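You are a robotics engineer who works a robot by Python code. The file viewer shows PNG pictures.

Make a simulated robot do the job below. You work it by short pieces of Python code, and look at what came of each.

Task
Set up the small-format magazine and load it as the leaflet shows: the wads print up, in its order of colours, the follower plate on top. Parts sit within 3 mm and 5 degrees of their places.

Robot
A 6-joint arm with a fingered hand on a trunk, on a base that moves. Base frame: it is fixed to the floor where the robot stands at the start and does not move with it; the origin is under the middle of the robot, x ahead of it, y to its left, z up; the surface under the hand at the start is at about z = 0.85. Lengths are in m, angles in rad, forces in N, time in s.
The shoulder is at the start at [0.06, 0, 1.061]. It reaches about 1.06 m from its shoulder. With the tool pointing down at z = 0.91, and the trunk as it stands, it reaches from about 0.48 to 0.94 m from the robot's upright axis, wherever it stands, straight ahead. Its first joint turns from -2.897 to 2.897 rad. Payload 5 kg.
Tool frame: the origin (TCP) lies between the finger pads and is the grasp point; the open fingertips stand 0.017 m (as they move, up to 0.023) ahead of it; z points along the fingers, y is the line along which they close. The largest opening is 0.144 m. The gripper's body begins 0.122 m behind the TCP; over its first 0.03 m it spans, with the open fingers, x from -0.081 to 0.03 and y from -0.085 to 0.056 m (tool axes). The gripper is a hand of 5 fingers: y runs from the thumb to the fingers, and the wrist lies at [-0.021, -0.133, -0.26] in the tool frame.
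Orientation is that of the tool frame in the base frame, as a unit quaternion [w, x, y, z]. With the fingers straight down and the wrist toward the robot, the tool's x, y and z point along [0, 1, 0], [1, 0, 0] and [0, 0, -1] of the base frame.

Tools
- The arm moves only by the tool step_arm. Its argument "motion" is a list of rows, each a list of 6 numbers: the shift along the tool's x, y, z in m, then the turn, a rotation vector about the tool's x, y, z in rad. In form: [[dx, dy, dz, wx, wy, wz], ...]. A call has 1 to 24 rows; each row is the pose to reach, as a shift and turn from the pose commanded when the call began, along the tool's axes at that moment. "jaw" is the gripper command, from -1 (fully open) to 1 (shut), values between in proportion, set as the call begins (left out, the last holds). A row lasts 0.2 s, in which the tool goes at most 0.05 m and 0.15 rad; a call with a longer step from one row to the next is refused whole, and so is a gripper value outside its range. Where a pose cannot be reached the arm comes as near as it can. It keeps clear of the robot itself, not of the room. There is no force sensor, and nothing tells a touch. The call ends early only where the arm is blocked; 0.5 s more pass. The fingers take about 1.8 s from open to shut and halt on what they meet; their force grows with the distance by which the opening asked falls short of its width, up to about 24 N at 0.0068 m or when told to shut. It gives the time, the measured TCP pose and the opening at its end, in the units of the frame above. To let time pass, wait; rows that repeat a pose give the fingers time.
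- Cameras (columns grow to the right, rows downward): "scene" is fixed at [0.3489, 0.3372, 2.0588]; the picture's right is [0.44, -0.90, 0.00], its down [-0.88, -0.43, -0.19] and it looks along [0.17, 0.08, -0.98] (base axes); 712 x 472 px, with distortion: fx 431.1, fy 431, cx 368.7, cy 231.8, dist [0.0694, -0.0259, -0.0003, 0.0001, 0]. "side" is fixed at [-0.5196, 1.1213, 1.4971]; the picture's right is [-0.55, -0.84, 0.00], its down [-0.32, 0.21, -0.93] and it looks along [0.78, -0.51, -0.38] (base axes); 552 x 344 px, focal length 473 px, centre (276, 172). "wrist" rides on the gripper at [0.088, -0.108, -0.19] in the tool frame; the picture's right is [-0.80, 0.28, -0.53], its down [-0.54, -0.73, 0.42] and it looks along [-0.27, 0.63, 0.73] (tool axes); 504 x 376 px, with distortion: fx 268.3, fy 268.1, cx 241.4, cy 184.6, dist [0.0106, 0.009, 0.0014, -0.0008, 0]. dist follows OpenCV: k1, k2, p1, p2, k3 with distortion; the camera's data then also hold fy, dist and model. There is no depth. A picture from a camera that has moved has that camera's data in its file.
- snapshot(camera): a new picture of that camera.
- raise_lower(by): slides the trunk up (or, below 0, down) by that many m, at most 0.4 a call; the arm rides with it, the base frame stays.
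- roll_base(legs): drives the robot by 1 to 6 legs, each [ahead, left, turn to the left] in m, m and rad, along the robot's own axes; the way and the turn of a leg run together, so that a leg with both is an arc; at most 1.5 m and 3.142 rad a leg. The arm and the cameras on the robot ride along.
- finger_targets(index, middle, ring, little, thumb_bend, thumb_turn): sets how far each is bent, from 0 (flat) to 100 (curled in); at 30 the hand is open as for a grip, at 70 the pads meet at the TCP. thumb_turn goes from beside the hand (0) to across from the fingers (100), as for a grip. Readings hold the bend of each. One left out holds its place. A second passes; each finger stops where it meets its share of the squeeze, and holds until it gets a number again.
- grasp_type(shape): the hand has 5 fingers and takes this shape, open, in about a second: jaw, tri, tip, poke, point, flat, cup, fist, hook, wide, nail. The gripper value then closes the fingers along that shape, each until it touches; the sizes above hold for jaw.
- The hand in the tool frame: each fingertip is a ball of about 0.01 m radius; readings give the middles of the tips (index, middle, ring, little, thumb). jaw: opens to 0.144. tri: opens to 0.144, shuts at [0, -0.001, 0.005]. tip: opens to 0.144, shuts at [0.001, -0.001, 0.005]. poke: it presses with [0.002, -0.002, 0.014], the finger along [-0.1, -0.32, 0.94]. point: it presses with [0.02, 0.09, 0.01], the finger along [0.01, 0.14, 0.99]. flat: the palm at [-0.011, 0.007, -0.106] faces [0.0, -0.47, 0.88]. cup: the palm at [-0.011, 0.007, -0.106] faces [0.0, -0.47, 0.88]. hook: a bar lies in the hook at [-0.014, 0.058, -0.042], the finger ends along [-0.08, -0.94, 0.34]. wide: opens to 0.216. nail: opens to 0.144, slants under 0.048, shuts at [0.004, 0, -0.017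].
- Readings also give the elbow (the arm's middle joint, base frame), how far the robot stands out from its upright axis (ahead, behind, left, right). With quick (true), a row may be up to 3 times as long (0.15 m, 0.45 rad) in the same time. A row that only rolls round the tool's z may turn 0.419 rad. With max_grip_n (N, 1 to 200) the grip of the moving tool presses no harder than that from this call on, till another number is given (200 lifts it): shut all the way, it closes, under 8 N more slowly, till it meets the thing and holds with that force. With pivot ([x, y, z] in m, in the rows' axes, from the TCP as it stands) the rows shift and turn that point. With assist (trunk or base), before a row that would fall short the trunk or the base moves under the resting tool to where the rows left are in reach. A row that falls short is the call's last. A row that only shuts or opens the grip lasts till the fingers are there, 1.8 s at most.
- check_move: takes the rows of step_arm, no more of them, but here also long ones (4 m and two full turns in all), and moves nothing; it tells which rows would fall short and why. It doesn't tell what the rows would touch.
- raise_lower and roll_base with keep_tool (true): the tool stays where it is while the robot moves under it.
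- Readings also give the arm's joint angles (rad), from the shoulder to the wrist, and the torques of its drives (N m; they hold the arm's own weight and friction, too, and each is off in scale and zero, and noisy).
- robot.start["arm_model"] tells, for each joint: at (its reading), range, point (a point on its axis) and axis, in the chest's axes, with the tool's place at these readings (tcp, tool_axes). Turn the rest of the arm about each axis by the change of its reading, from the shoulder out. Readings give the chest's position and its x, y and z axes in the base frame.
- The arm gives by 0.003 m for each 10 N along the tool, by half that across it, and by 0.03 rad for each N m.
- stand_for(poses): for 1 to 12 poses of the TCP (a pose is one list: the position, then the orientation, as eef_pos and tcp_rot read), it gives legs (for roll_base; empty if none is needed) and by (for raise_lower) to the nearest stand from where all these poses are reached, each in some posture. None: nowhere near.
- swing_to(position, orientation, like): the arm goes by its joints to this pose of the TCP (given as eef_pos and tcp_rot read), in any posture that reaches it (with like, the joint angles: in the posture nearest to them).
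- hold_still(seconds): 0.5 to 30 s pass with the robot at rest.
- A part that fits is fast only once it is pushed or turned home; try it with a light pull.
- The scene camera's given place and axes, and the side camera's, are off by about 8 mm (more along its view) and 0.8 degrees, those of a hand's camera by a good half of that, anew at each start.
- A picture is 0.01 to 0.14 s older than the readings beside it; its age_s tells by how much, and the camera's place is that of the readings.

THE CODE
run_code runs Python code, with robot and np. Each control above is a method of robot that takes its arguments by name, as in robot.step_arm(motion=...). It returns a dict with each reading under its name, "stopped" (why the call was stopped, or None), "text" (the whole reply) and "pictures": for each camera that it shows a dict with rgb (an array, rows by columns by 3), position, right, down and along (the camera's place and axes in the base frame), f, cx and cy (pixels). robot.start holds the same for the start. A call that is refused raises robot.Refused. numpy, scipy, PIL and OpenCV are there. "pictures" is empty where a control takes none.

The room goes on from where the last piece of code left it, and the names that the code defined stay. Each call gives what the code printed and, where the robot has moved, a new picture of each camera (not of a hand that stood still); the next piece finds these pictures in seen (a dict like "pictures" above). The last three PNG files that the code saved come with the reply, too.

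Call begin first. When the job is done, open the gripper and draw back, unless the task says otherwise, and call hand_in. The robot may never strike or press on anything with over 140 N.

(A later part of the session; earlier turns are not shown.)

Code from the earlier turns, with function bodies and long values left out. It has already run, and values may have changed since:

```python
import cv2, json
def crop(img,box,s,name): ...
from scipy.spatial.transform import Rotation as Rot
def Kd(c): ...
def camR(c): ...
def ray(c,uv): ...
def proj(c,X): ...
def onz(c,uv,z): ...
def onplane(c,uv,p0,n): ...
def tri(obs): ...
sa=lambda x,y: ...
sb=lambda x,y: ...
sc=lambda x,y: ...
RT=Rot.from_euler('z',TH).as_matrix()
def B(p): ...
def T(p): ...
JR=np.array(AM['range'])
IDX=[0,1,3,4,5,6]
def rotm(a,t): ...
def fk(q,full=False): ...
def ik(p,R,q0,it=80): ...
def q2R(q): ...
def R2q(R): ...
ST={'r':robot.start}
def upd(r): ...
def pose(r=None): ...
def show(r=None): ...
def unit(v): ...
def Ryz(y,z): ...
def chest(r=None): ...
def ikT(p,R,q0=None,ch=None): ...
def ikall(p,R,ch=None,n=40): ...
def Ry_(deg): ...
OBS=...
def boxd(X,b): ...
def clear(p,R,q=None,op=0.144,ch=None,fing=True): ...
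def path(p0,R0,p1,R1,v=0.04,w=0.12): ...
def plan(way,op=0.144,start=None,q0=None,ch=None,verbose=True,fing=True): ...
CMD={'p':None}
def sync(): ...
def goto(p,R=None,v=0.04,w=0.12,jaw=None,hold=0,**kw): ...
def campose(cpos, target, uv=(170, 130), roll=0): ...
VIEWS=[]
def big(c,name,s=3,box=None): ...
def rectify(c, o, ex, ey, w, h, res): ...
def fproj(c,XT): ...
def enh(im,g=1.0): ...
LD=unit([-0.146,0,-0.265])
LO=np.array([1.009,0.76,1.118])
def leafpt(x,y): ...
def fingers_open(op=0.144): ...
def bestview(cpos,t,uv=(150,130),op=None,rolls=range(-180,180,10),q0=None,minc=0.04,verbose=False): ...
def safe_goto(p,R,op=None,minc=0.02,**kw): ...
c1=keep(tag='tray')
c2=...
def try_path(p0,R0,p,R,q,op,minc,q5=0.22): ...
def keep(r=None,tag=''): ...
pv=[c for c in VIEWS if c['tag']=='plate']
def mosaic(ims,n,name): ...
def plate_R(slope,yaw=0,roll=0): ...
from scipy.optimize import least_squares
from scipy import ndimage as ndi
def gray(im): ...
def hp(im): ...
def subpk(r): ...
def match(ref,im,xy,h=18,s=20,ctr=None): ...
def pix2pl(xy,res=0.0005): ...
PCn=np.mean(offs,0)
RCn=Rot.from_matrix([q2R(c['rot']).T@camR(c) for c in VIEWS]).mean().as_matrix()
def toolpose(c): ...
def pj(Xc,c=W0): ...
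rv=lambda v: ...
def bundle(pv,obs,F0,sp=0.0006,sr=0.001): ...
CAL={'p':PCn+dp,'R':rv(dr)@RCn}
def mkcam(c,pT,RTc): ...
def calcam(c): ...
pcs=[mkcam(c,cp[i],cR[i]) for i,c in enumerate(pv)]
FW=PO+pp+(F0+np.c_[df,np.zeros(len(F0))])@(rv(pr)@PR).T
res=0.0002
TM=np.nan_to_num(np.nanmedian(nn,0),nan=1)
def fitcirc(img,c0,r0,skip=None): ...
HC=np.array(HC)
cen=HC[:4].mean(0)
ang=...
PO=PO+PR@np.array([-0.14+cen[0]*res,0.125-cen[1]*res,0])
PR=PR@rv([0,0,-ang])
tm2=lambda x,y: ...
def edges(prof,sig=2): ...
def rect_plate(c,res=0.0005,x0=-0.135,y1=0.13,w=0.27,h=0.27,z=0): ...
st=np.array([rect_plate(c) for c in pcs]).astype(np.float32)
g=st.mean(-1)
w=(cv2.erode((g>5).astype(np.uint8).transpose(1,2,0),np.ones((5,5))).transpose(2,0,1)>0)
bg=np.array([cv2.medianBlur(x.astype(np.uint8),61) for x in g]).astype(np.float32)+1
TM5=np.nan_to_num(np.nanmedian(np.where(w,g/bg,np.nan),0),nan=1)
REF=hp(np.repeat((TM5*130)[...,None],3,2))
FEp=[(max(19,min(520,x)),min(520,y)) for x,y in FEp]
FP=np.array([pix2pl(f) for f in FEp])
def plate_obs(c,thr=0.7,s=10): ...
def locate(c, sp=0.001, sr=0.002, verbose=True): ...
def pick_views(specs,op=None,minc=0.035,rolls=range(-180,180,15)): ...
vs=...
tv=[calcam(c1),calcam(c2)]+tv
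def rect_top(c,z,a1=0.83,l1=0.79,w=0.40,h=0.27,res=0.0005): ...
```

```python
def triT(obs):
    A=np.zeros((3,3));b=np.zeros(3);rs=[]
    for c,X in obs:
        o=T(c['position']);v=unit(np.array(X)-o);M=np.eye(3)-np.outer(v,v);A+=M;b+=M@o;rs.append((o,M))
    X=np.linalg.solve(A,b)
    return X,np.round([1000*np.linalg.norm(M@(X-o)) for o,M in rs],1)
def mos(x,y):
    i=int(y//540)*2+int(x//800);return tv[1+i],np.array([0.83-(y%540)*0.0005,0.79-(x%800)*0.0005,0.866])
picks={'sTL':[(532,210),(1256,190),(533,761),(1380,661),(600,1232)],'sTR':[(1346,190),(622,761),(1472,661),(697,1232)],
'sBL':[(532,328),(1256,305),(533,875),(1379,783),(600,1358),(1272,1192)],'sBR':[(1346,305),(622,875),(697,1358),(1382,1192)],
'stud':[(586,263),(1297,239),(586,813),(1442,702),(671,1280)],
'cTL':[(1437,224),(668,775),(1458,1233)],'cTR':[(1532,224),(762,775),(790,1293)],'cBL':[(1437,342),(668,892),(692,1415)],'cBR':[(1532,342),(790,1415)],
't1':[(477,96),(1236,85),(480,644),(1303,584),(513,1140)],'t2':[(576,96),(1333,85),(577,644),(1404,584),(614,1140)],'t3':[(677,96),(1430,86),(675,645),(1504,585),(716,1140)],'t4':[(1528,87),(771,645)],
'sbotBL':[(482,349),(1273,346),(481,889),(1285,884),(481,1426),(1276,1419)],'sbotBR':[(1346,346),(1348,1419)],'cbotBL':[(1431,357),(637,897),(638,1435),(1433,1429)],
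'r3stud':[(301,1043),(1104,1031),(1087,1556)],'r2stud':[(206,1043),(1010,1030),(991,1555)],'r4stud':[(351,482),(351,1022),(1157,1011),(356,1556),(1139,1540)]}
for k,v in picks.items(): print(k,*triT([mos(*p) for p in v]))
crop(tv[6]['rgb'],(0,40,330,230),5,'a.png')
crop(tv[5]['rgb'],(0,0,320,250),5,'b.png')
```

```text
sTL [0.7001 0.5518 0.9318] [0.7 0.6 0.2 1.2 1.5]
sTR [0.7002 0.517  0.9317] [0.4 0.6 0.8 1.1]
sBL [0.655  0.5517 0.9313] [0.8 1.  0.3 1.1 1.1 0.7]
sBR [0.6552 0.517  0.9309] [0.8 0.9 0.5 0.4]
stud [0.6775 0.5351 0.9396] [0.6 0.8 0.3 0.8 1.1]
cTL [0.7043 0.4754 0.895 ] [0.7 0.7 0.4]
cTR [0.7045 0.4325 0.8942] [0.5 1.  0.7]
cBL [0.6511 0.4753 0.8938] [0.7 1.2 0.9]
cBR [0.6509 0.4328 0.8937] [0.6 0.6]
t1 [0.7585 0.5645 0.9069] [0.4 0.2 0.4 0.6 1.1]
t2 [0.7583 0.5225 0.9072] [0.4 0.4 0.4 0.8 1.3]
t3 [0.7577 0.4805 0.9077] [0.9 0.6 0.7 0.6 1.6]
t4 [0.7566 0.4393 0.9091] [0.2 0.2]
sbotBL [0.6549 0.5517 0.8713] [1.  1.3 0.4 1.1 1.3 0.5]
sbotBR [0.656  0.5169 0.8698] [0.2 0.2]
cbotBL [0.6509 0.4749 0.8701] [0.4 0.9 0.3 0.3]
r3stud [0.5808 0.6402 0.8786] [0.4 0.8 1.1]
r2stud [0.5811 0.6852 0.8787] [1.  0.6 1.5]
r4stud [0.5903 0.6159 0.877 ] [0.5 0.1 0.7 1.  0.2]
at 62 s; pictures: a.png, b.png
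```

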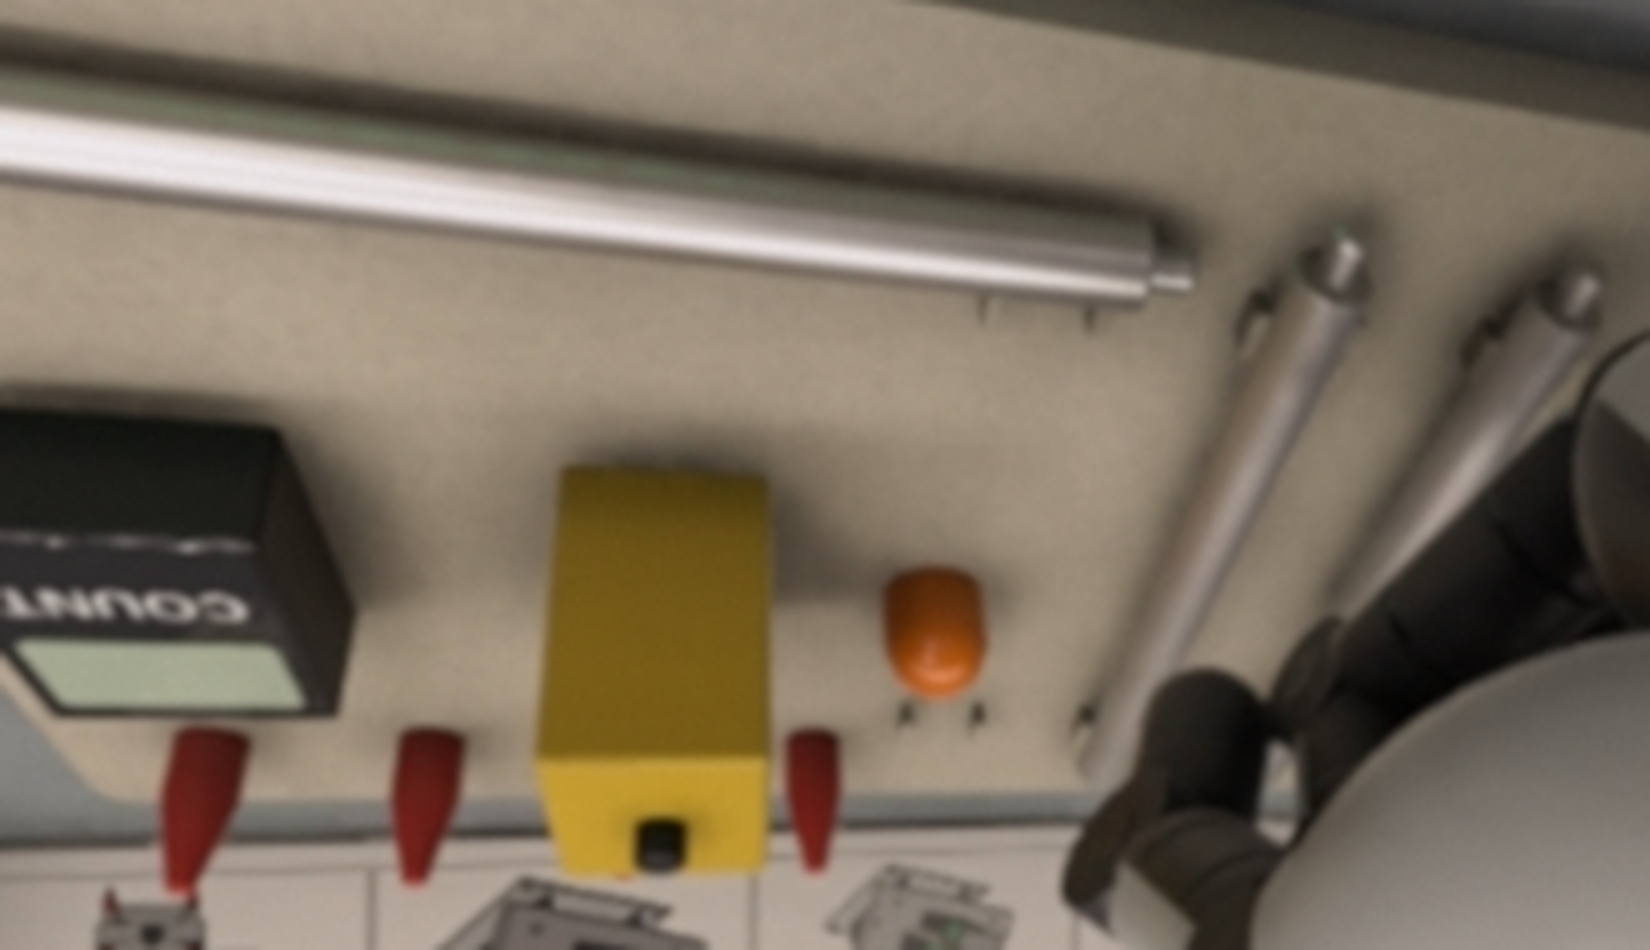

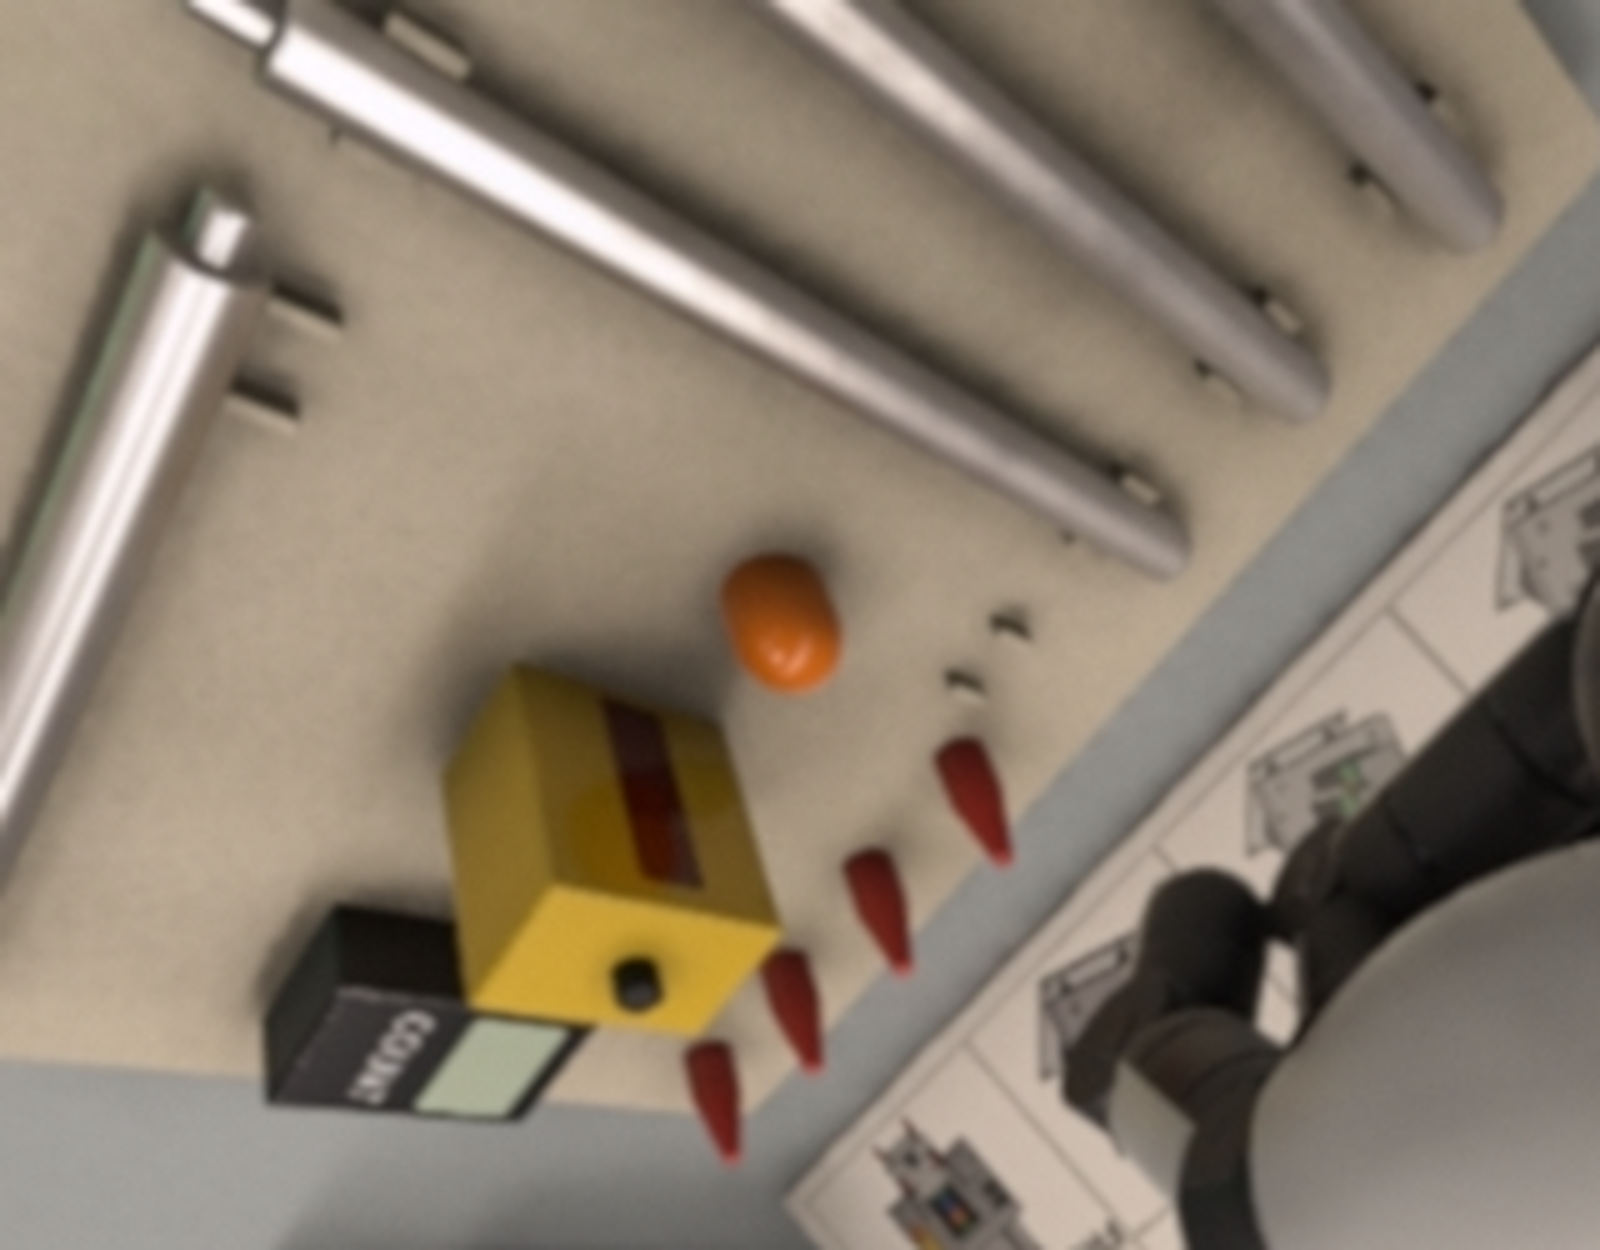

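```python
LR=np.array([[0,-1,0],-LD,np.cross([0,-1,0],-LD)]).T
# hand mask (fist) from the variation between views
fv=[c for c in VIEWS[1:]]
HM=np.zeros((376,504),np.uint8)
cv2.fillPoly(HM,[np.array([(205,215),(225,170),(262,155),(315,115),(335,98),(380,105),(504,150),(504,376),(465,376),(395,280),(335,282),(310,272),(245,275),(228,245)],np.int32)],1)
def lrect(c,O,Rm,res=0.0005):
    im=rectify(c,O+Rm@[-0.02,0.02,0],Rm[:,0],-Rm[:,1],0.46,0.34,res)
    cm=dict(c);cm['rgb']=np.repeat(((1-HM)*255)[...,None],3,2).astype(np.uint8);cm['rgb'][:2]=0;cm['rgb'][-2:]=0;cm['rgb'][:,:2]=0;cm['rgb'][:,-2:]=0
    m=rectify(cm,O+Rm@[-0.02,0.02,0],Rm[:,0],-Rm[:,1],0.46,0.34,res)[...,0]>200
    return im,m
def hp2(im):
    g=np.log(gray(im)+10);return cv2.GaussianBlur(g,(0,0),1.5)-cv2.GaussianBlur(g,(0,0),8)
LO2=LO+np.array([-0.012,0.004,0.004])
for it in range(2):
    ccs=[calcam(c) for c in fv]
    LI=[lrect(c,LO2,LR) for c in ccs];LH=[hp2(a) for a,m in LI]
    lp=lambda xy:np.array([-0.02+xy[0]*0.0005,0.02-xy[1]*0.0005,0])
    tracks=[]
    for y in range(90,640,60):
        for x in range(70,860,60):
            X=LO2+LR@lp((x,y));cand=[]
            for i,c in enumerate(ccs):
                if LI[i][1][y-36:y+37,x-36:x+37].all():
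                    d=T(c['position'])-X;cand.append((np.linalg.norm(d)**2/max(1e-3,d@LR[:,2]),i))
            if len(cand)<3:continue
            cand.sort();i0=cand[0][1];t=LH[i0][y-24:y+25,x-24:x+25]
            gx,gy=np.gradient(t);ev=np.linalg.eigvalsh([[(gx*gx).mean(),(gx*gy).mean()],[(gx*gy).mean(),(gy*gy).mean()]])
            if ev[0]<5e-5:continue
            tr=[]
            for dd,i in cand:
                if dd>0.9:continue
                m,xy=match(LH[i0],LH[i],(x,y),h=24,s=24 if it==0 else 8)
                if m>0.88:tr.append((i,xy))
            if len(tr)>=3:tracks.append(((x,y),tr))
    Xs=[];er=[]
    for xy,tr in tracks:
        X,e=triT([(ccs[i],LO2+LR@lp(p)) for i,p in tr]);Xs.append(X);er.append(e.max())
    Xs=np.array(Xs);er=np.array(er);gd=er<3
    m_=Xs[gd].mean(0);n_=np.linalg.svd(Xs[gd]-m_)[2][2];n_*=np.sign(n_@LR[:,2])
    print(len(tracks),gd.sum(),n_,(m_-LO2)@LR[:,2],np.median(er))
    if it==0:
        LO2=LO2+n_*((m_-LO2)@n_);LR=Ryz(np.cross(n_,[0,-1,0]),n_)
lobs=[(i,j,fproj(ccs[i],LO2+LR@lp(p))[0]) for j,(xy,tr) in enumerate(tracks) for i,p in tr]
LF0=np.array([lp(xy) for xy,tr in tracks])
pobs=[]
for i,c in enumerate(ccs):
    if c['tag']=='plate':
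        good,uv,_=plate_obs(c);pobs+=[(i,j,u) for j,u in zip(good,uv)]
print(len(lobs),len(pobs),np.bincount([o[0] for o in lobs]))
```

```text
97 97 [-0.8659  0.0088  0.5002] 0.00389871551167616 1.3
97 97 [-0.8659  0.009   0.5001] -7.113431140059405e-05 1.3
439 197 [20 46 63 32 35 24  0 11  0  0  0  0  0 23  6 26 27 39 35 52]
at 62 s; pictures: none, as the robot has not moved
```

```python
def bundle2(views,pobs,lobs,LF0,sp=0.0006,sr=0.001):
    TP=[toolpose(c) for c in views];n=len(views);m=len(LF0)
    TPp=np.array([t[0] for t in TP]);TPR=np.array([t[1] for t in TP])
    pi_=np.array([o[0] for o in pobs]);pj_=np.array([o[1] for o in pobs]);pu=np.array([o[2] for o in pobs])
    li=np.array([o[0] for o in lobs]);lj=np.array([o[1] for o in lobs]);lu=np.array([o[2] for o in lobs])
    def un(x): return x[:3],x[3:6],x[6:9],x[9:12],x[12],x[13:16],x[16:19],x[19:19+6*n].reshape(n,6),x[19+6*n:].reshape(m,2)
    def cams(x):
        dp,dr,pp,pr,sc_,lp_,lr,dv,df=un(x)
        Rs=Rot.from_rotvec(dv[:,3:]).as_matrix()@TPR;ps=TPp+dv[:,:3]
        return ps+Rs@(PCn+dp),Rs@(rv(dr)@RCn)
    def f(x):
        dp,dr,pp,pr,sc_,lp_,lr,dv,df=un(x);cp,cR=cams(x)
        X=PO+pp+(FP*(1+sc_))@(rv(pr)@PR).T
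        e1=(pj(np.einsum('ij,ijk->ik',X[pj_]-cp[pi_],cR[pi_]))-pu)/0.12
        X=LO2+lp_+(LF0+np.c_[df,np.zeros(m)])@(rv(lr)@LR).T
        e2=(pj(np.einsum('ij,ijk->ik',X[lj]-cp[li],cR[li]))-lu)/0.12
        e=np.vstack([e1,e2]);e=e/np.sqrt(np.sqrt(1+(e**2).sum(1,keepdims=True)/4))
        return np.r_[e.ravel(),(dv[:,:3]/sp).ravel(),(dv[:,3:]/sr).ravel(),dp/0.005,dr/0.01,(df/0.01).ravel()]
    s=least_squares(f,np.zeros(19+6*n+2*m),x_scale=1e-3,max_nfev=30)
    cov=np.linalg.inv(s.jac.T@s.jac)
    return un(s.x),cams(s.x),s,np.sqrt(np.diag(cov))
(dp,dr,pp,pr,sc_,lp_,lr,dv,df),(cp,cR),s,sd=bundle2(fv,pobs,lobs,LF0)
print('cam',dp*1000,np.degrees(dr),'plate',pp*1000,np.degrees(pr),sc_,'sd',sd[:13]*1000)
print(dv*1000); print('rms',np.sqrt(np.mean(s.fun[:2*(len(pobs)+len(lobs))]**2))*0.12)
```

```text
cam [ 0.2068 -3.377   0.6203] [-0.1113 -0.0697  0.1256] plate [-0.1485 -0.3307  0.1767] [-0.0369 -0.0009  0.0289] -0.009813240990520113 sd [0.2335 0.3213 0.4182 0.4366 0.473  0.5505 0.3209 0.2274 0.3892 0.5171 0.5584 0.6131 1.3033]
[[ 0.0026  0.4757 -1.0221  1.1167  0.0783 -0.4511]
 [-0.5314  0.6899  0.3838  0.1367  0.6713 -0.382 ]
 [ 0.6092 -0.2839  0.5901 -0.1535  0.0442  0.5515]
 [-0.6492 -0.0727 -0.2366  0.7895 -0.0062  0.4296]
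 [-0.1268  0.2524  0.6492 -1.1597  0.4453  0.984 ]
 [ 0.2428  0.3242 -0.5334 -0.2215  0.0327  0.0346]
 [-0.3779 -0.0938  0.0191  1.5383  0.1298 -0.4724]
 [ 0.1403  0.2473  0.2661  0.0204 -0.8959 -0.0553]
 [-0.4612 -0.2323  0.2269  0.2981  0.2127  0.6078]
 [ 0.2703 -0.2999  0.4942 -0.5808 -0.7265 -0.521 ]
 [ 0.3519 -0.2455 -0.0573 -0.1039  0.6446 -0.831 ]
 [-0.3086 -0.0394  0.1704 -0.6804  0.3693  0.8091]
 [ 0.0879 -0.1826 -0.2178 -1.1665 -0.2793  0.8504]
 [ 0.0208  0.164  -0.3256 -0.3896 -0.3379  0.5212]
 [-0.5969 -0.3962 -0.6382  0.1185  0.4746 -0.2361]
 [-0.014  -0.1644 -0.0449 -0.5022 -0.1244  0.5135]
 [ 0.3904  0.1986 -0.4071 -0.7877  0.5551 -0.3723]
 [ 0.5922  0.048  -0.3493 -0.3574 -0.0266  0.3038]
 [ 0.3407 -0.611   0.3626  0.1637 -0.3081 -0.1099]
 [ 0.0125  0.212   0.6759  1.2512 -0.948  -0.7351]]
rms 0.06234026578340906
at 62 s; pictures: none, as the robot has not moved
```

```python
CAL={'p':PCn+dp,'R':rv(dr)@RCn}
allc=[mkcam(c,cp[i],cR[i]) for i,c in enumerate(fv)]
PO=PO+pp;PR=rv(pr)@PR;PS=1+sc_
pcs=[c for c in allc if c['tag']=='plate'];tv=[c for c in allc if c['tag']=='tray']
st=np.array([rect_plate(c) for c in pcs]).astype(np.float32)
g=st.mean(-1); w=(cv2.erode((g>5).astype(np.uint8).transpose(1,2,0),np.ones((5,5))).transpose(2,0,1)>0)
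bg=np.array([cv2.medianBlur(x.astype(np.uint8),61) for x in g]).astype(np.float32)+1
TM5=np.nan_to_num(np.nanmedian(np.where(w,g/bg,np.nan),0),nan=1)
REF=hp(np.repeat((TM5*130)[...,None],3,2))
T2=cv2.resize(TM5,None,fx=2.5,fy=2.5,interpolation=cv2.INTER_CUBIC)
for X,Y in [(-49,67),(49,67),(-49,-67),(49,-67)]:
    c_,r_=fitcirc(T2,((X+135)/0.2,(130-Y)/0.2),35);c_=(c_+0.5)/2.5-0.5;print(pix2pl(c_)*1000,r_*0.4)
for c in pcs[:3]: locate(c)
print(PO,PR,np.degrees(np.arcsin(PR[2,1])))
# old picks were made with the old cameras: map them through pixels
oldtv=[]
CALn=dict(CAL)
CAL={'p':PCn+np.array([0.2975,-4.8649,-1.7226])/1000,'R':rv(np.radians([-0.1156,-0.0438,0.1687]))@RCn}
oldtv=[calcam(c) for c in fv if c['tag']=='tray'];CAL=CALn
def mos(x,y):
    i=1+int(y//540)*2+int(x//800);X=np.array([0.83-(y%540)*0.0005,0.79-(x%800)*0.0005,0.866])
    o,v=ray(tv[i],fproj(oldtv[i],X)[0]);return tv[i],T(o+v*0.3)
for k,v in picks.items(): print(k,*triT([mos(*p) for p in v]))
mosaic([rect_top(c,0.8765,res=0.0005) for c in tv[1:5]],2,'b.png')
```

```text
[-49.1919  66.9394   0.    ] 13.861563122650475
[48.7958 67.1357  0.    ] 13.569017536069623
[-49.0778 -66.8139   0.    ] 14.011163354432927
[ 48.6439 -67.0126   0.    ] 13.516313290176207
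locate n=21 dp [0.72 1.16 0.06] dr [0.05 0.03 0.02] rms 0.07
locate n=22 dp [0.9  0.58 1.23] dr [ 0.   -0.02  0.06] rms 0.06
locate n=23 dp [ 1.78 -0.01  0.47] dr [0.05 0.05 0.06] rms 0.08
[0.7891 0.1898 1.0224] [[-0.0042  0.6146 -0.7888]
 [-1.     -0.0029  0.0031]
 [-0.0003  0.7888  0.6146]] 52.07568952687916
sTL [0.7007 0.5521 0.9312] [0.  0.4 0.6 0.5 0.4]
sTR [0.7008 0.5174 0.9311] [0.4 0.4 0.3 0.3]
sBL [0.6559 0.5521 0.9309] [0.2 0.4 0.5 0.4 0.2 0.5]
sBR [0.6559 0.5174 0.9309] [0.5 0.2 0.4 0.5]
stud [0.6783 0.5355 0.9388] [0.1 0.2 0.3 0.1 0.3]
cTL [0.7048 0.4762 0.8947] [0.2 0.2 0.1]
cTR [0.7049 0.4335 0.8943] [0.  0.2 0.2]
cBL [0.652  0.4758 0.8939] [0.2 0.4 0.5]
cBR [0.6516 0.4335 0.8945] [0.4 0.4]
t1 [0.7586 0.5647 0.9065] [0.5 0.7 0.4 0.4 0.5]
t2 [0.7584 0.5231 0.9067] [0.5 0.5 0.3 0.3 0.5]
t3 [0.7579 0.4814 0.9073] [0.2 0.3 0.4 0.2 0.6]
t4 [0.7581 0.439  0.906 ] [0. 0.]
sbotBL [0.6559 0.5521 0.8714] [0.4 0.2 0.2 0.3 0.1 0.4]
sbotBR [0.6564 0.517  0.8705] [0.4 0.4]
cbotBL [0.6516 0.4757 0.8706] [0.8 0.4 0.5 0.6]
r3stud [0.5824 0.6403 0.8786] [0.5 0.9 1.3]
r2stud [0.5827 0.6849 0.8788] [1.  0.7 1.6]
r4stud [0.5918 0.616  0.8776] [0.3 0.5 0.1 0.2 0.1]
at 62 s; pictures: b.png
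```

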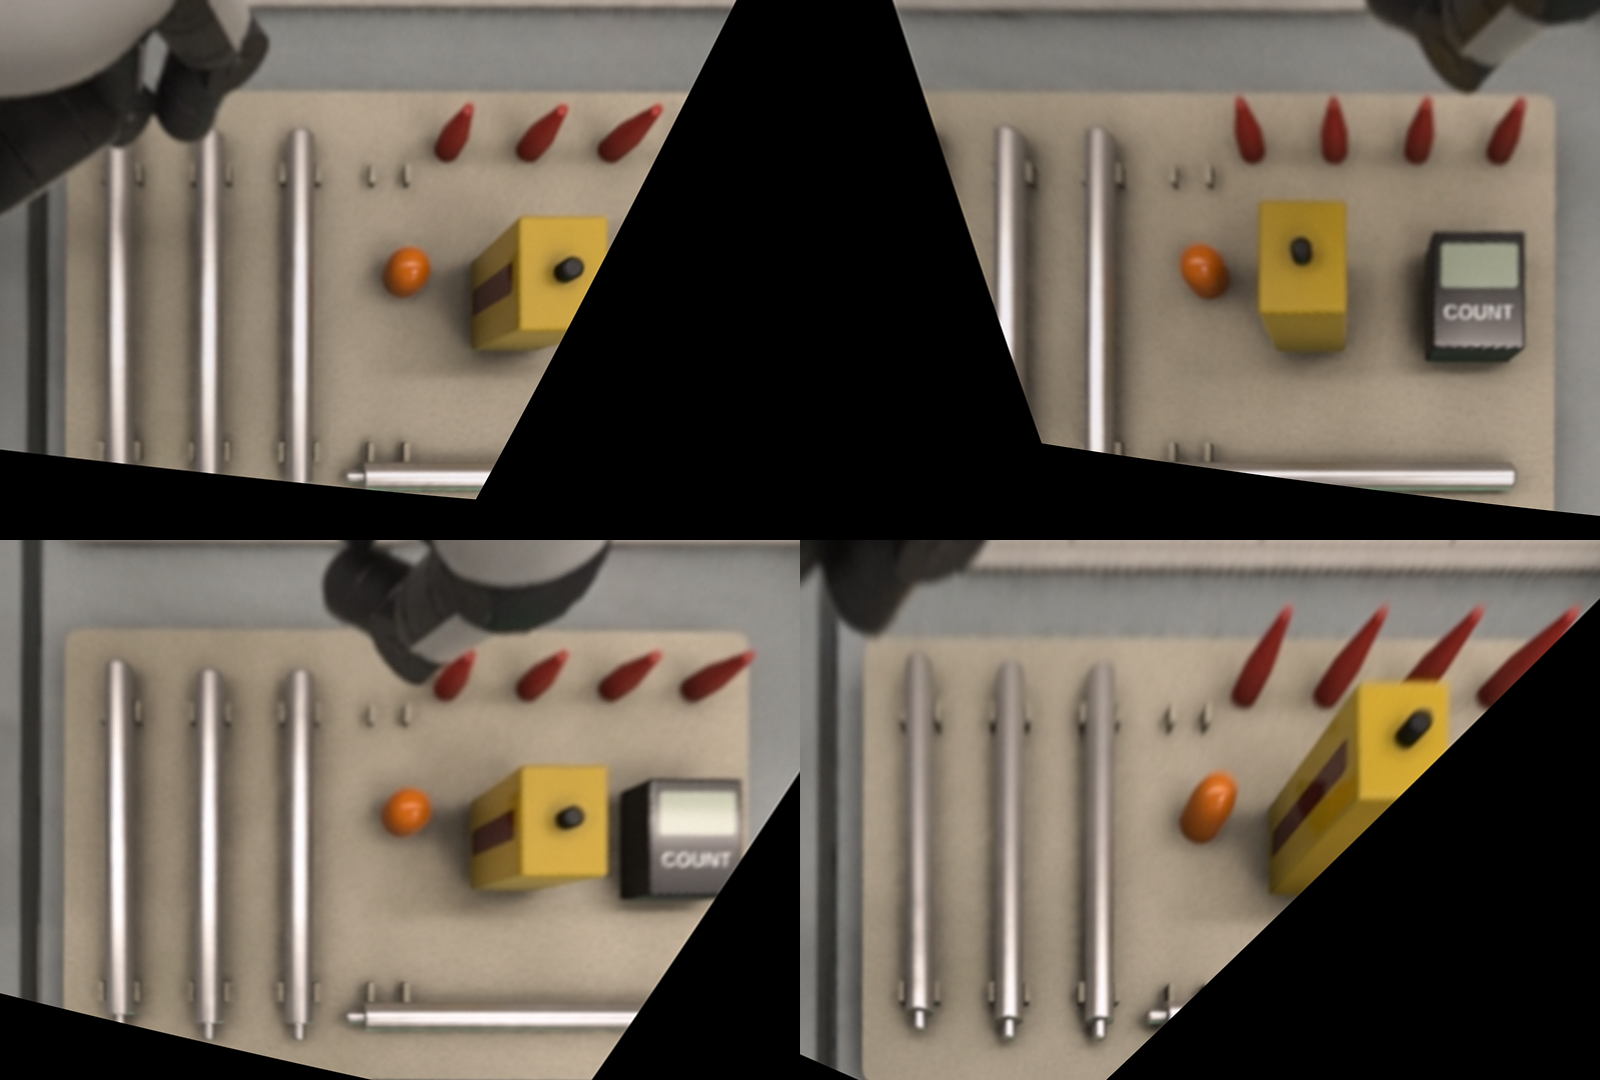

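```python
_tp=toolpose
def toolpose(c):
    if 'tp0' in c:return c['tp0']
    return _tp(c)
for c in VIEWS:c['tp0']=_tp(c)
def mkcam(c,pT,RTc):
    d=dict(c)
    if 'eef' in c:d['tp0']=toolpose(c)
    d['position']=B(pT);Rb=RT@RTc;d['right'],d['down'],d['along']=Rb[:,0],Rb[:,1],Rb[:,2];return d
for c in fv[5:8]:locate(c)
PX,PU,PN=PR.T
def PL(x,y,z): return PO+PR@np.array([x,y,z],float)
HOLE={'ul':(-0.049,0.067),'ur':(0.049,0.067),'ll':(-0.049,-0.067),'lr':(0.049,-0.067)}
OBS['tray']=(np.array([0.676,0.587,0.862]),np.eye(3),np.array([0.112,0.172,0.0085]))
OBS['yellow']=(np.array([0.678,0.535,0.905]),np.eye(3),np.array([0.0225,0.0175,0.034]))
OBS['leaf']=(LO2+LR@[0.21,-0.152,-0.003],LR,np.array([0.212,0.152,0.003]))
print(chest())
Rp=Ryz([0,1,0],[0,0,-1])
for q in ikall(np.array([0.63,0.685,0.886]),Rp):print('pick',np.round(q,2))
def Rins(ang):
    # tool x = plate normal; ang: direction the hand comes from, in the plate (90 = from above, 0 = from the right)
    z=-(PX*np.cos(np.radians(ang))+PU*np.sin(np.radians(ang)));return Ryz(np.cross(z,PN),z)
for h in HOLE:
    for ang in (0,30,60,90,120,150,180,-90,-45):
        R=Rins(ang);p=PL(*HOLE[h],0.11)
        qs=ikall(p,R,n=12)
        cl=clear(p,R,None,0.02);k=min(cl,key=lambda k:cl[k][0])
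        print(h,ang,k,cl[k],[np.round(q,2).tolist() for q in qs if q[5]>0])
```

```text
locate: no features
locate n=21 dp [-0.36 -0.1   0.09] dr [ 0.09  0.03 -0.02] rms 0.07
locate n=22 dp [0.19 0.21 0.31] dr [ 0.02 -0.03  0.01] rms 0.05
(array([0.002 , 0.3519, 1.1589]), array([[ 1.    ,  0.0043,  0.0009],
       [-0.0043,  1.    ,  0.0014],
       [-0.0008, -0.0014,  1.    ]]))
pick [-0.33  0.8   0.    1.46 -2.02 -1.    1.59]
pick [-0.33  0.8   0.    1.46  0.59  1.   -2.08]
ul 0 rack (-0.075, 2) [[0.54, 1.32, 0.0, 0.82, 1.0, 2.46, -2.22]]
ul 30 plate (0.031, 9) []
ul 60 plate (0.038, 14) []
ul 90 plate (0.037, 19) []
ul 120 plate (0.036, 19) []
ul 150 plate (0.036, 7) []
ul 180 plate (0.036, 19) []
ul -90 tray (0.019, 2) [[-0.04, 1.11, 0.0, 1.6, 2.84, 2.57, -2.32]]
ul -45 table (0.011, 2) [[0.36, 1.18, 0.0, 1.48, 1.51, 2.8, -2.7]]
ur 0 rack (-0.075, 2) []
ur 30 plate (0.036, 7) []
ur 60 plate (0.038, 14) []
ur 90 plate (0.037, 19) []
ur 120 plate (0.036, 19) []
ur 150 plate (0.028, 7) []
ur 180 plate (0.028, 7) []
ur -90 table (0.025, 2) [[0.14, 1.12, 0.0, 1.59, 2.79, 2.45, -2.17]]
ur -45 rack (-0.018, 2) [[0.51, 1.26, 0.0, 1.31, 1.59, 2.62, -2.41]]
ll 0 rack (-0.09, 2) [[0.6, 1.33, 0.0, 1.1, 0.55, 2.81, -2.81]]
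ll 30 rack (-0.064, 2) [[0.57, 1.42, 0.0, 0.59, 0.15, 2.86, -2.64]]
ll 60 plate (0.028, 7) []
ll 90 plate (0.028, 7) []
ll 120 plate (0.028, 7) []
ll 150 plate (0.036, 7) []
ll 180 plate (0.036, 19) [[-0.21, 1.1, 0.0, 0.95, -1.65, 2.3, -2.44]]
ll -90 table (-0.079, 2) []
ll -45 table (-0.065, 2) []
lr 0 rack (-0.126, 3) []
lr 30 rack (-0.064, 2) []
lr 60 rack (0.017, 4) []
lr 90 plate (0.028, 7) []
lr 120 plate (0.028, 7) []
lr 150 plate (0.028, 7) []
lr 180 plate (0.028, 7) [[-0.08, 1.05, 0.0, 1.04, -1.61, 2.11, -2.36]]
lr -90 table (-0.079, 2) []
lr -45 table (-0.065, 2) []
at 62 s; pictures: none, as the robot has not moved
```

```python
import time
def margin(q): return min((q[IDX]-JR[IDX,0]).min(),(JR[IDX,1]-q[IDX]).min(),abs(q[5]))
def mkch(a,l,z,hd=0): return (np.array([a,l,z]),Rot.from_euler('z',hd,degrees=True).as_matrix())
seeds=[np.array(x,float) for x in ([0,.8,0,1.2,0.5,1.5,-2],[0,.8,0,1.2,-1.5,1.5,-2],[0,.8,0,1.2,-1.5,1.5,0],[0,.8,0,1.2,1,1.5,2],[0,.8,0,1.2,0,1.5,0],[0,.8,0,1.2,-2,-1.5,2],[0,.8,0,1.2,0,-1.5,2],[0,.8,0,1.2,2,-1.5,0])]
def iks(p,R,ch=None):
    out=[]
    for s in seeds:
        q,e=ikT(p,R,s,ch)
        if e<1e-3 and not any(np.abs(q-o).max()<0.05 for o in out):out.append(q)
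    return sorted(out,key=lambda q:-margin(q))
t0=time.time()
for (a,l) in [(0.13,0.1),(0.13,0.35),(0.13,0.6)]:
    ch=mkch(a,l,1.17)
    for h in ('ur','ll'):
        for ang in (30,60,90,120,150,180):
            qs=iks(PL(*HOLE[h],0.11),Rins(ang),ch)
            if qs:print(a,l,h,ang,[np.round(q,2).tolist() for q in qs[:2]])
print(time.time()-t0)
```

```text
0.13 0.1 ur 30 [[0.41, 0.85, 0.0, 1.42, 0.51, 2.41, -2.53], [0.41, 0.85, 0.0, 1.42, -0.79, -2.41, 2.45]]
0.13 0.1 ur 60 [[0.3, 0.89, 0.0, 1.04, 0.06, 2.51, -2.41], [0.3, 0.89, 0.0, 1.04, -1.09, -2.51, 2.72]]
0.13 0.1 ll 30 [[0.3, 0.84, 0.0, 1.81, -0.95, -2.19, 1.93], [0.3, 0.84, 0.0, 1.81, 0.65, 2.19, -2.76]]
0.13 0.1 ll 60 [[0.18, 0.75, 0.0, 1.58, -1.42, -2.02, 2.1], [0.18, 0.75, 0.0, 1.58, 0.37, 2.02, -2.39]]
0.13 0.1 ll 90 [[-0.01, 0.76, 0.0, 1.33, -0.04, 2.07, -2.17], [-0.01, 0.76, 0.0, 1.33, -1.79, -2.07, 2.36]]
0.13 0.1 ll 120 [[-0.23, 0.85, 0.0, 1.11, -0.54, 2.26, -2.13], [-0.23, 0.85, 0.0, 1.11, -2.06, -2.26, 2.63]]
0.13 0.1 ll 150 [[-0.43, 0.96, 0.0, 1.01, -1.09, 2.49, -2.24], [-0.43, 0.96, 0.0, 1.01, -2.29, -2.49, 2.85]]
0.13 0.1 ll 180 [[-0.61, 1.06, 0.0, 1.07, -1.59, 2.62, -2.34], [-0.61, 1.06, 0.0, 1.07, -2.56, -2.62, 2.97]]
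0.13 0.35 ur 150 [[0.07, 0.96, 0.0, 0.75, -2.47, -2.72, 2.45]]
0.13 0.35 ur 180 [[-0.08, 0.78, 0.0, 1.29, -1.63, 2.14, -2.4]]
0.13 0.35 ll 30 [[0.68, 1.07, 0.0, 1.32, -0.73, -2.8, 2.6]]
0.13 0.35 ll 60 [[0.55, 0.99, 0.0, 1.14, -1.21, -2.66, 2.53], [0.55, 0.99, 0.0, 1.14, -0.3, 2.66, -2.85]]
0.13 0.35 ll 90 [[0.36, 0.9, 0.0, 1.09, -1.71, -2.52, 2.43], [0.36, 0.9, 0.0, 1.09, -0.56, 2.52, -2.71]]
0.13 0.35 ll 120 [[0.14, 0.81, 0.0, 1.17, -2.26, -2.3, 2.31], [0.14, 0.81, 0.0, 1.17, -0.81, 2.3, -2.51]]
0.13 0.35 ll 150 [[-0.07, 0.76, 0.0, 1.36, -1.07, 2.1, -2.27], [-0.07, 0.76, 0.0, 1.36, -2.78, -2.1, 2.3]]
0.13 0.35 ll 180 [[-0.26, 0.78, 0.0, 1.59, -1.4, 1.99, -2.0]]
0.13 0.6 ur 180 [[0.3, 0.86, 0.0, 1.14, -1.62, 1.79, -2.46], [0.3, 0.86, 0.0, 1.14, 2.64, -1.79, 1.8]]
0.13 0.6 ll 150 [[0.31, 0.85, 0.0, 1.21, -1.21, 1.96, -2.52]]
0.13 0.6 ll 180 [[0.17, 0.75, 0.0, 1.63, -1.54, 1.65, -2.01], [0.17, 0.75, 0.0, 1.63, 2.59, -1.65, 2.13]]
11.153618574142456
at 62 s; pictures: none, as the robot has not moved
```

```python
show()
Rn=Ryz([1,0,0],[0,0,-1])
ok,q=plan([(CMD['p']+[-0.05,0,0.15],CMD['R']),(np.array([0.55,0.55,1.22]),Rn),(np.array([0.55,0.55,1.22]),Rp)],op=None)
```

```text
t 61.8 p [0.662  0.6236 1.0544] x [-0.2685 -0.8421 -0.4677] y [ 0.0722  0.4666 -0.8815] z [ 0.9606 -0.2705 -0.0645] open 0.1361 q [-0.716, 0.339, 0.0, 2.073, -1.937, 0.593, -0.464]
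ik 0.0000 dq 0.09 [-0.79  0.01  0.    2.06 -1.38  0.7  -1.13] {}
ik 0.0000 dq 0.04 [-0.47 -0.15  0.    1.9  -0.63  0.97  0.38] {}
ik 0.0000 dq 0.11 [-0.13  0.18  0.    1.53  0.16  1.65 -2.05] {}
at 62 s; pictures: none, as the robot has not moved
```

```python
safe_goto(CMD['p']+[-0.05,0,0.15],CMD['R']);safe_goto([0.55,0.55,1.22],Rn);safe_goto([0.52,0.45,1.25],Rp)
c_,Rc_=chest();d=Rc_.T@(np.array([0.115,0.53,c_[2]])-c_)
r=upd(robot.roll_base(legs=[[float(d[0]),float(d[1]),0]]));sync();print(chest());show()
r=upd(robot.grasp_type(shape='tri'));print(r['fingertips'],r['bend'],r['opening'],r['trunk travel left (down, up)'])
```

```text
(array([0.1143, 0.5332, 1.1596]), array([[ 1.    ,  0.0073,  0.0005],
       [-0.0073,  1.    , -0.0001],
       [-0.0005,  0.0001,  1.    ]]))
t 74.2 p [0.6318 0.6295 1.2494] x [-1.      0.0056  0.    ] y [0.0056 1.     0.    ] z [ 0.  0. -1.] open 0.1361 q [0.07, 0.079, 0.0, 1.583, 0.049, 1.869, -2.278]
[[0.0119, 0.0728, 0.0069], [-0.012, 0.0776, 0.0052], [-0.0351, -0.0107, -0.0803], [-0.0526, -0.013, -0.0903], [0.0022, -0.0787, 0.0041]] [34.0, 32.0, 96.0, 98.0, 33.0, 97.0] 0.1343 [-0.568, 0.022]
at 75 s; pictures: scene, wrist, side
```

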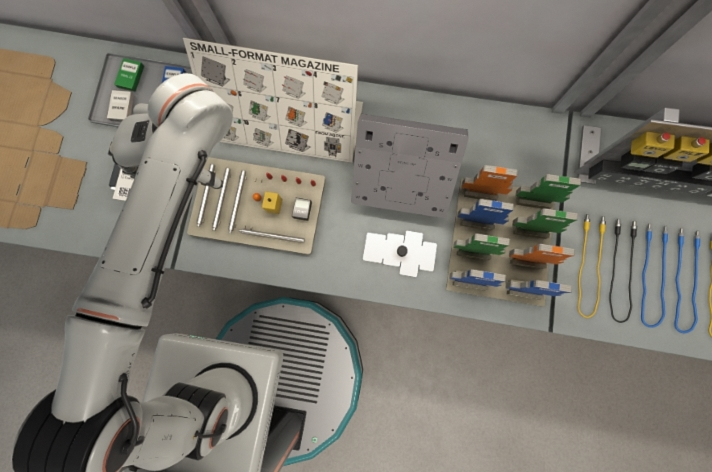

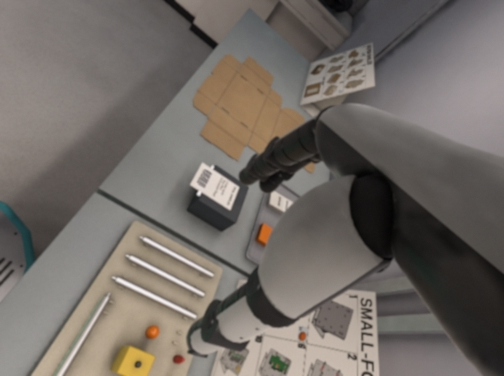

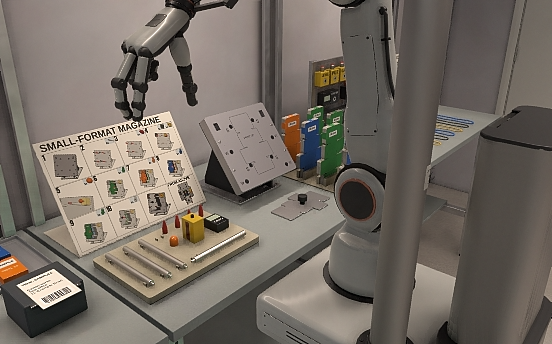

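```python
def grip(j,n=1,**kw):
    return upd(robot.step_arm(motion=[[0,0,0,0,0,0]]*n,jaw=float(j),**kw))
TRI={}
for j in (-0.5,0,0.3,0.5,0.6,0.7,0.8,1.0):
    r=grip(j);TRI[j]=(r['opening'],np.array(r['fingertips']));print(j,r['opening'],np.array(r['fingertips'])[[0,1,4]].tolist(),r['bend'])
r=grip(0.6)
s=robot.snapshot(camera='side')['pictures']['side'];crop(s['rgb'],(80,0,260,150),6,'a.png')
big(keep(tag='hand'),'b.png')
```

```text
-0.5 0.1023 [[0.0125, 0.0612, 0.0073], [-0.0136, 0.0594, 0.007], [-0.0003, -0.0553, 0.0046]] [41.0, 42.0, 96.0, 98.0, 42.0, 99.0]
0 0.0731 [[0.0122, 0.0472, 0.0065], [-0.0133, 0.0458, 0.0061], [0.0001, -0.0478, 0.0041]] [50.0, 50.0, 95.0, 96.0, 50.0, 100.0]
0.3 0.0476 [[0.0133, 0.0328, 0.005], [-0.0126, 0.0332, 0.0048], [0.0012, -0.0319, 0.0034]] [57.0, 58.0, 96.0, 97.0, 58.0, 100.0]
0.5 0.0336 [[0.0117, 0.0284, 0.0066], [-0.0119, 0.0277, 0.006], [-0.0002, -0.0284, 0.004]] [60.0, 60.0, 95.0, 96.0, 61.0, 100.0]
0.6 0.0293 [[0.0122, 0.0243, 0.0061], [-0.0134, 0.024, 0.0048], [0.0002, -0.0249, 0.0043]] [62.0, 62.0, 95.0, 96.0, 62.0, 100.0]
0.7 0.0212 [[0.012, 0.021, 0.0053], [-0.0131, 0.0211, 0.0053], [-0.0005, -0.0225, 0.0031]] [64.0, 64.0, 95.0, 96.0, 64.0, 100.0]
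0.8 0.0164 [[0.0121, 0.0179, 0.0059], [-0.0118, 0.0177, 0.005], [0.0002, -0.0158, 0.0029]] [66.0, 66.0, 95.0, 96.0, 65.0, 100.0]
1.0 0.0 [[0.0112, 0.0057, 0.0043], [-0.0118, 0.0061, 0.0049], [-0.0009, -0.0063, 0.0035]] [71.0, 71.0, 96.0, 97.0, 70.0, 100.0]
at 87 s; pictures: scene, wrist, side, a.png, b.png
```

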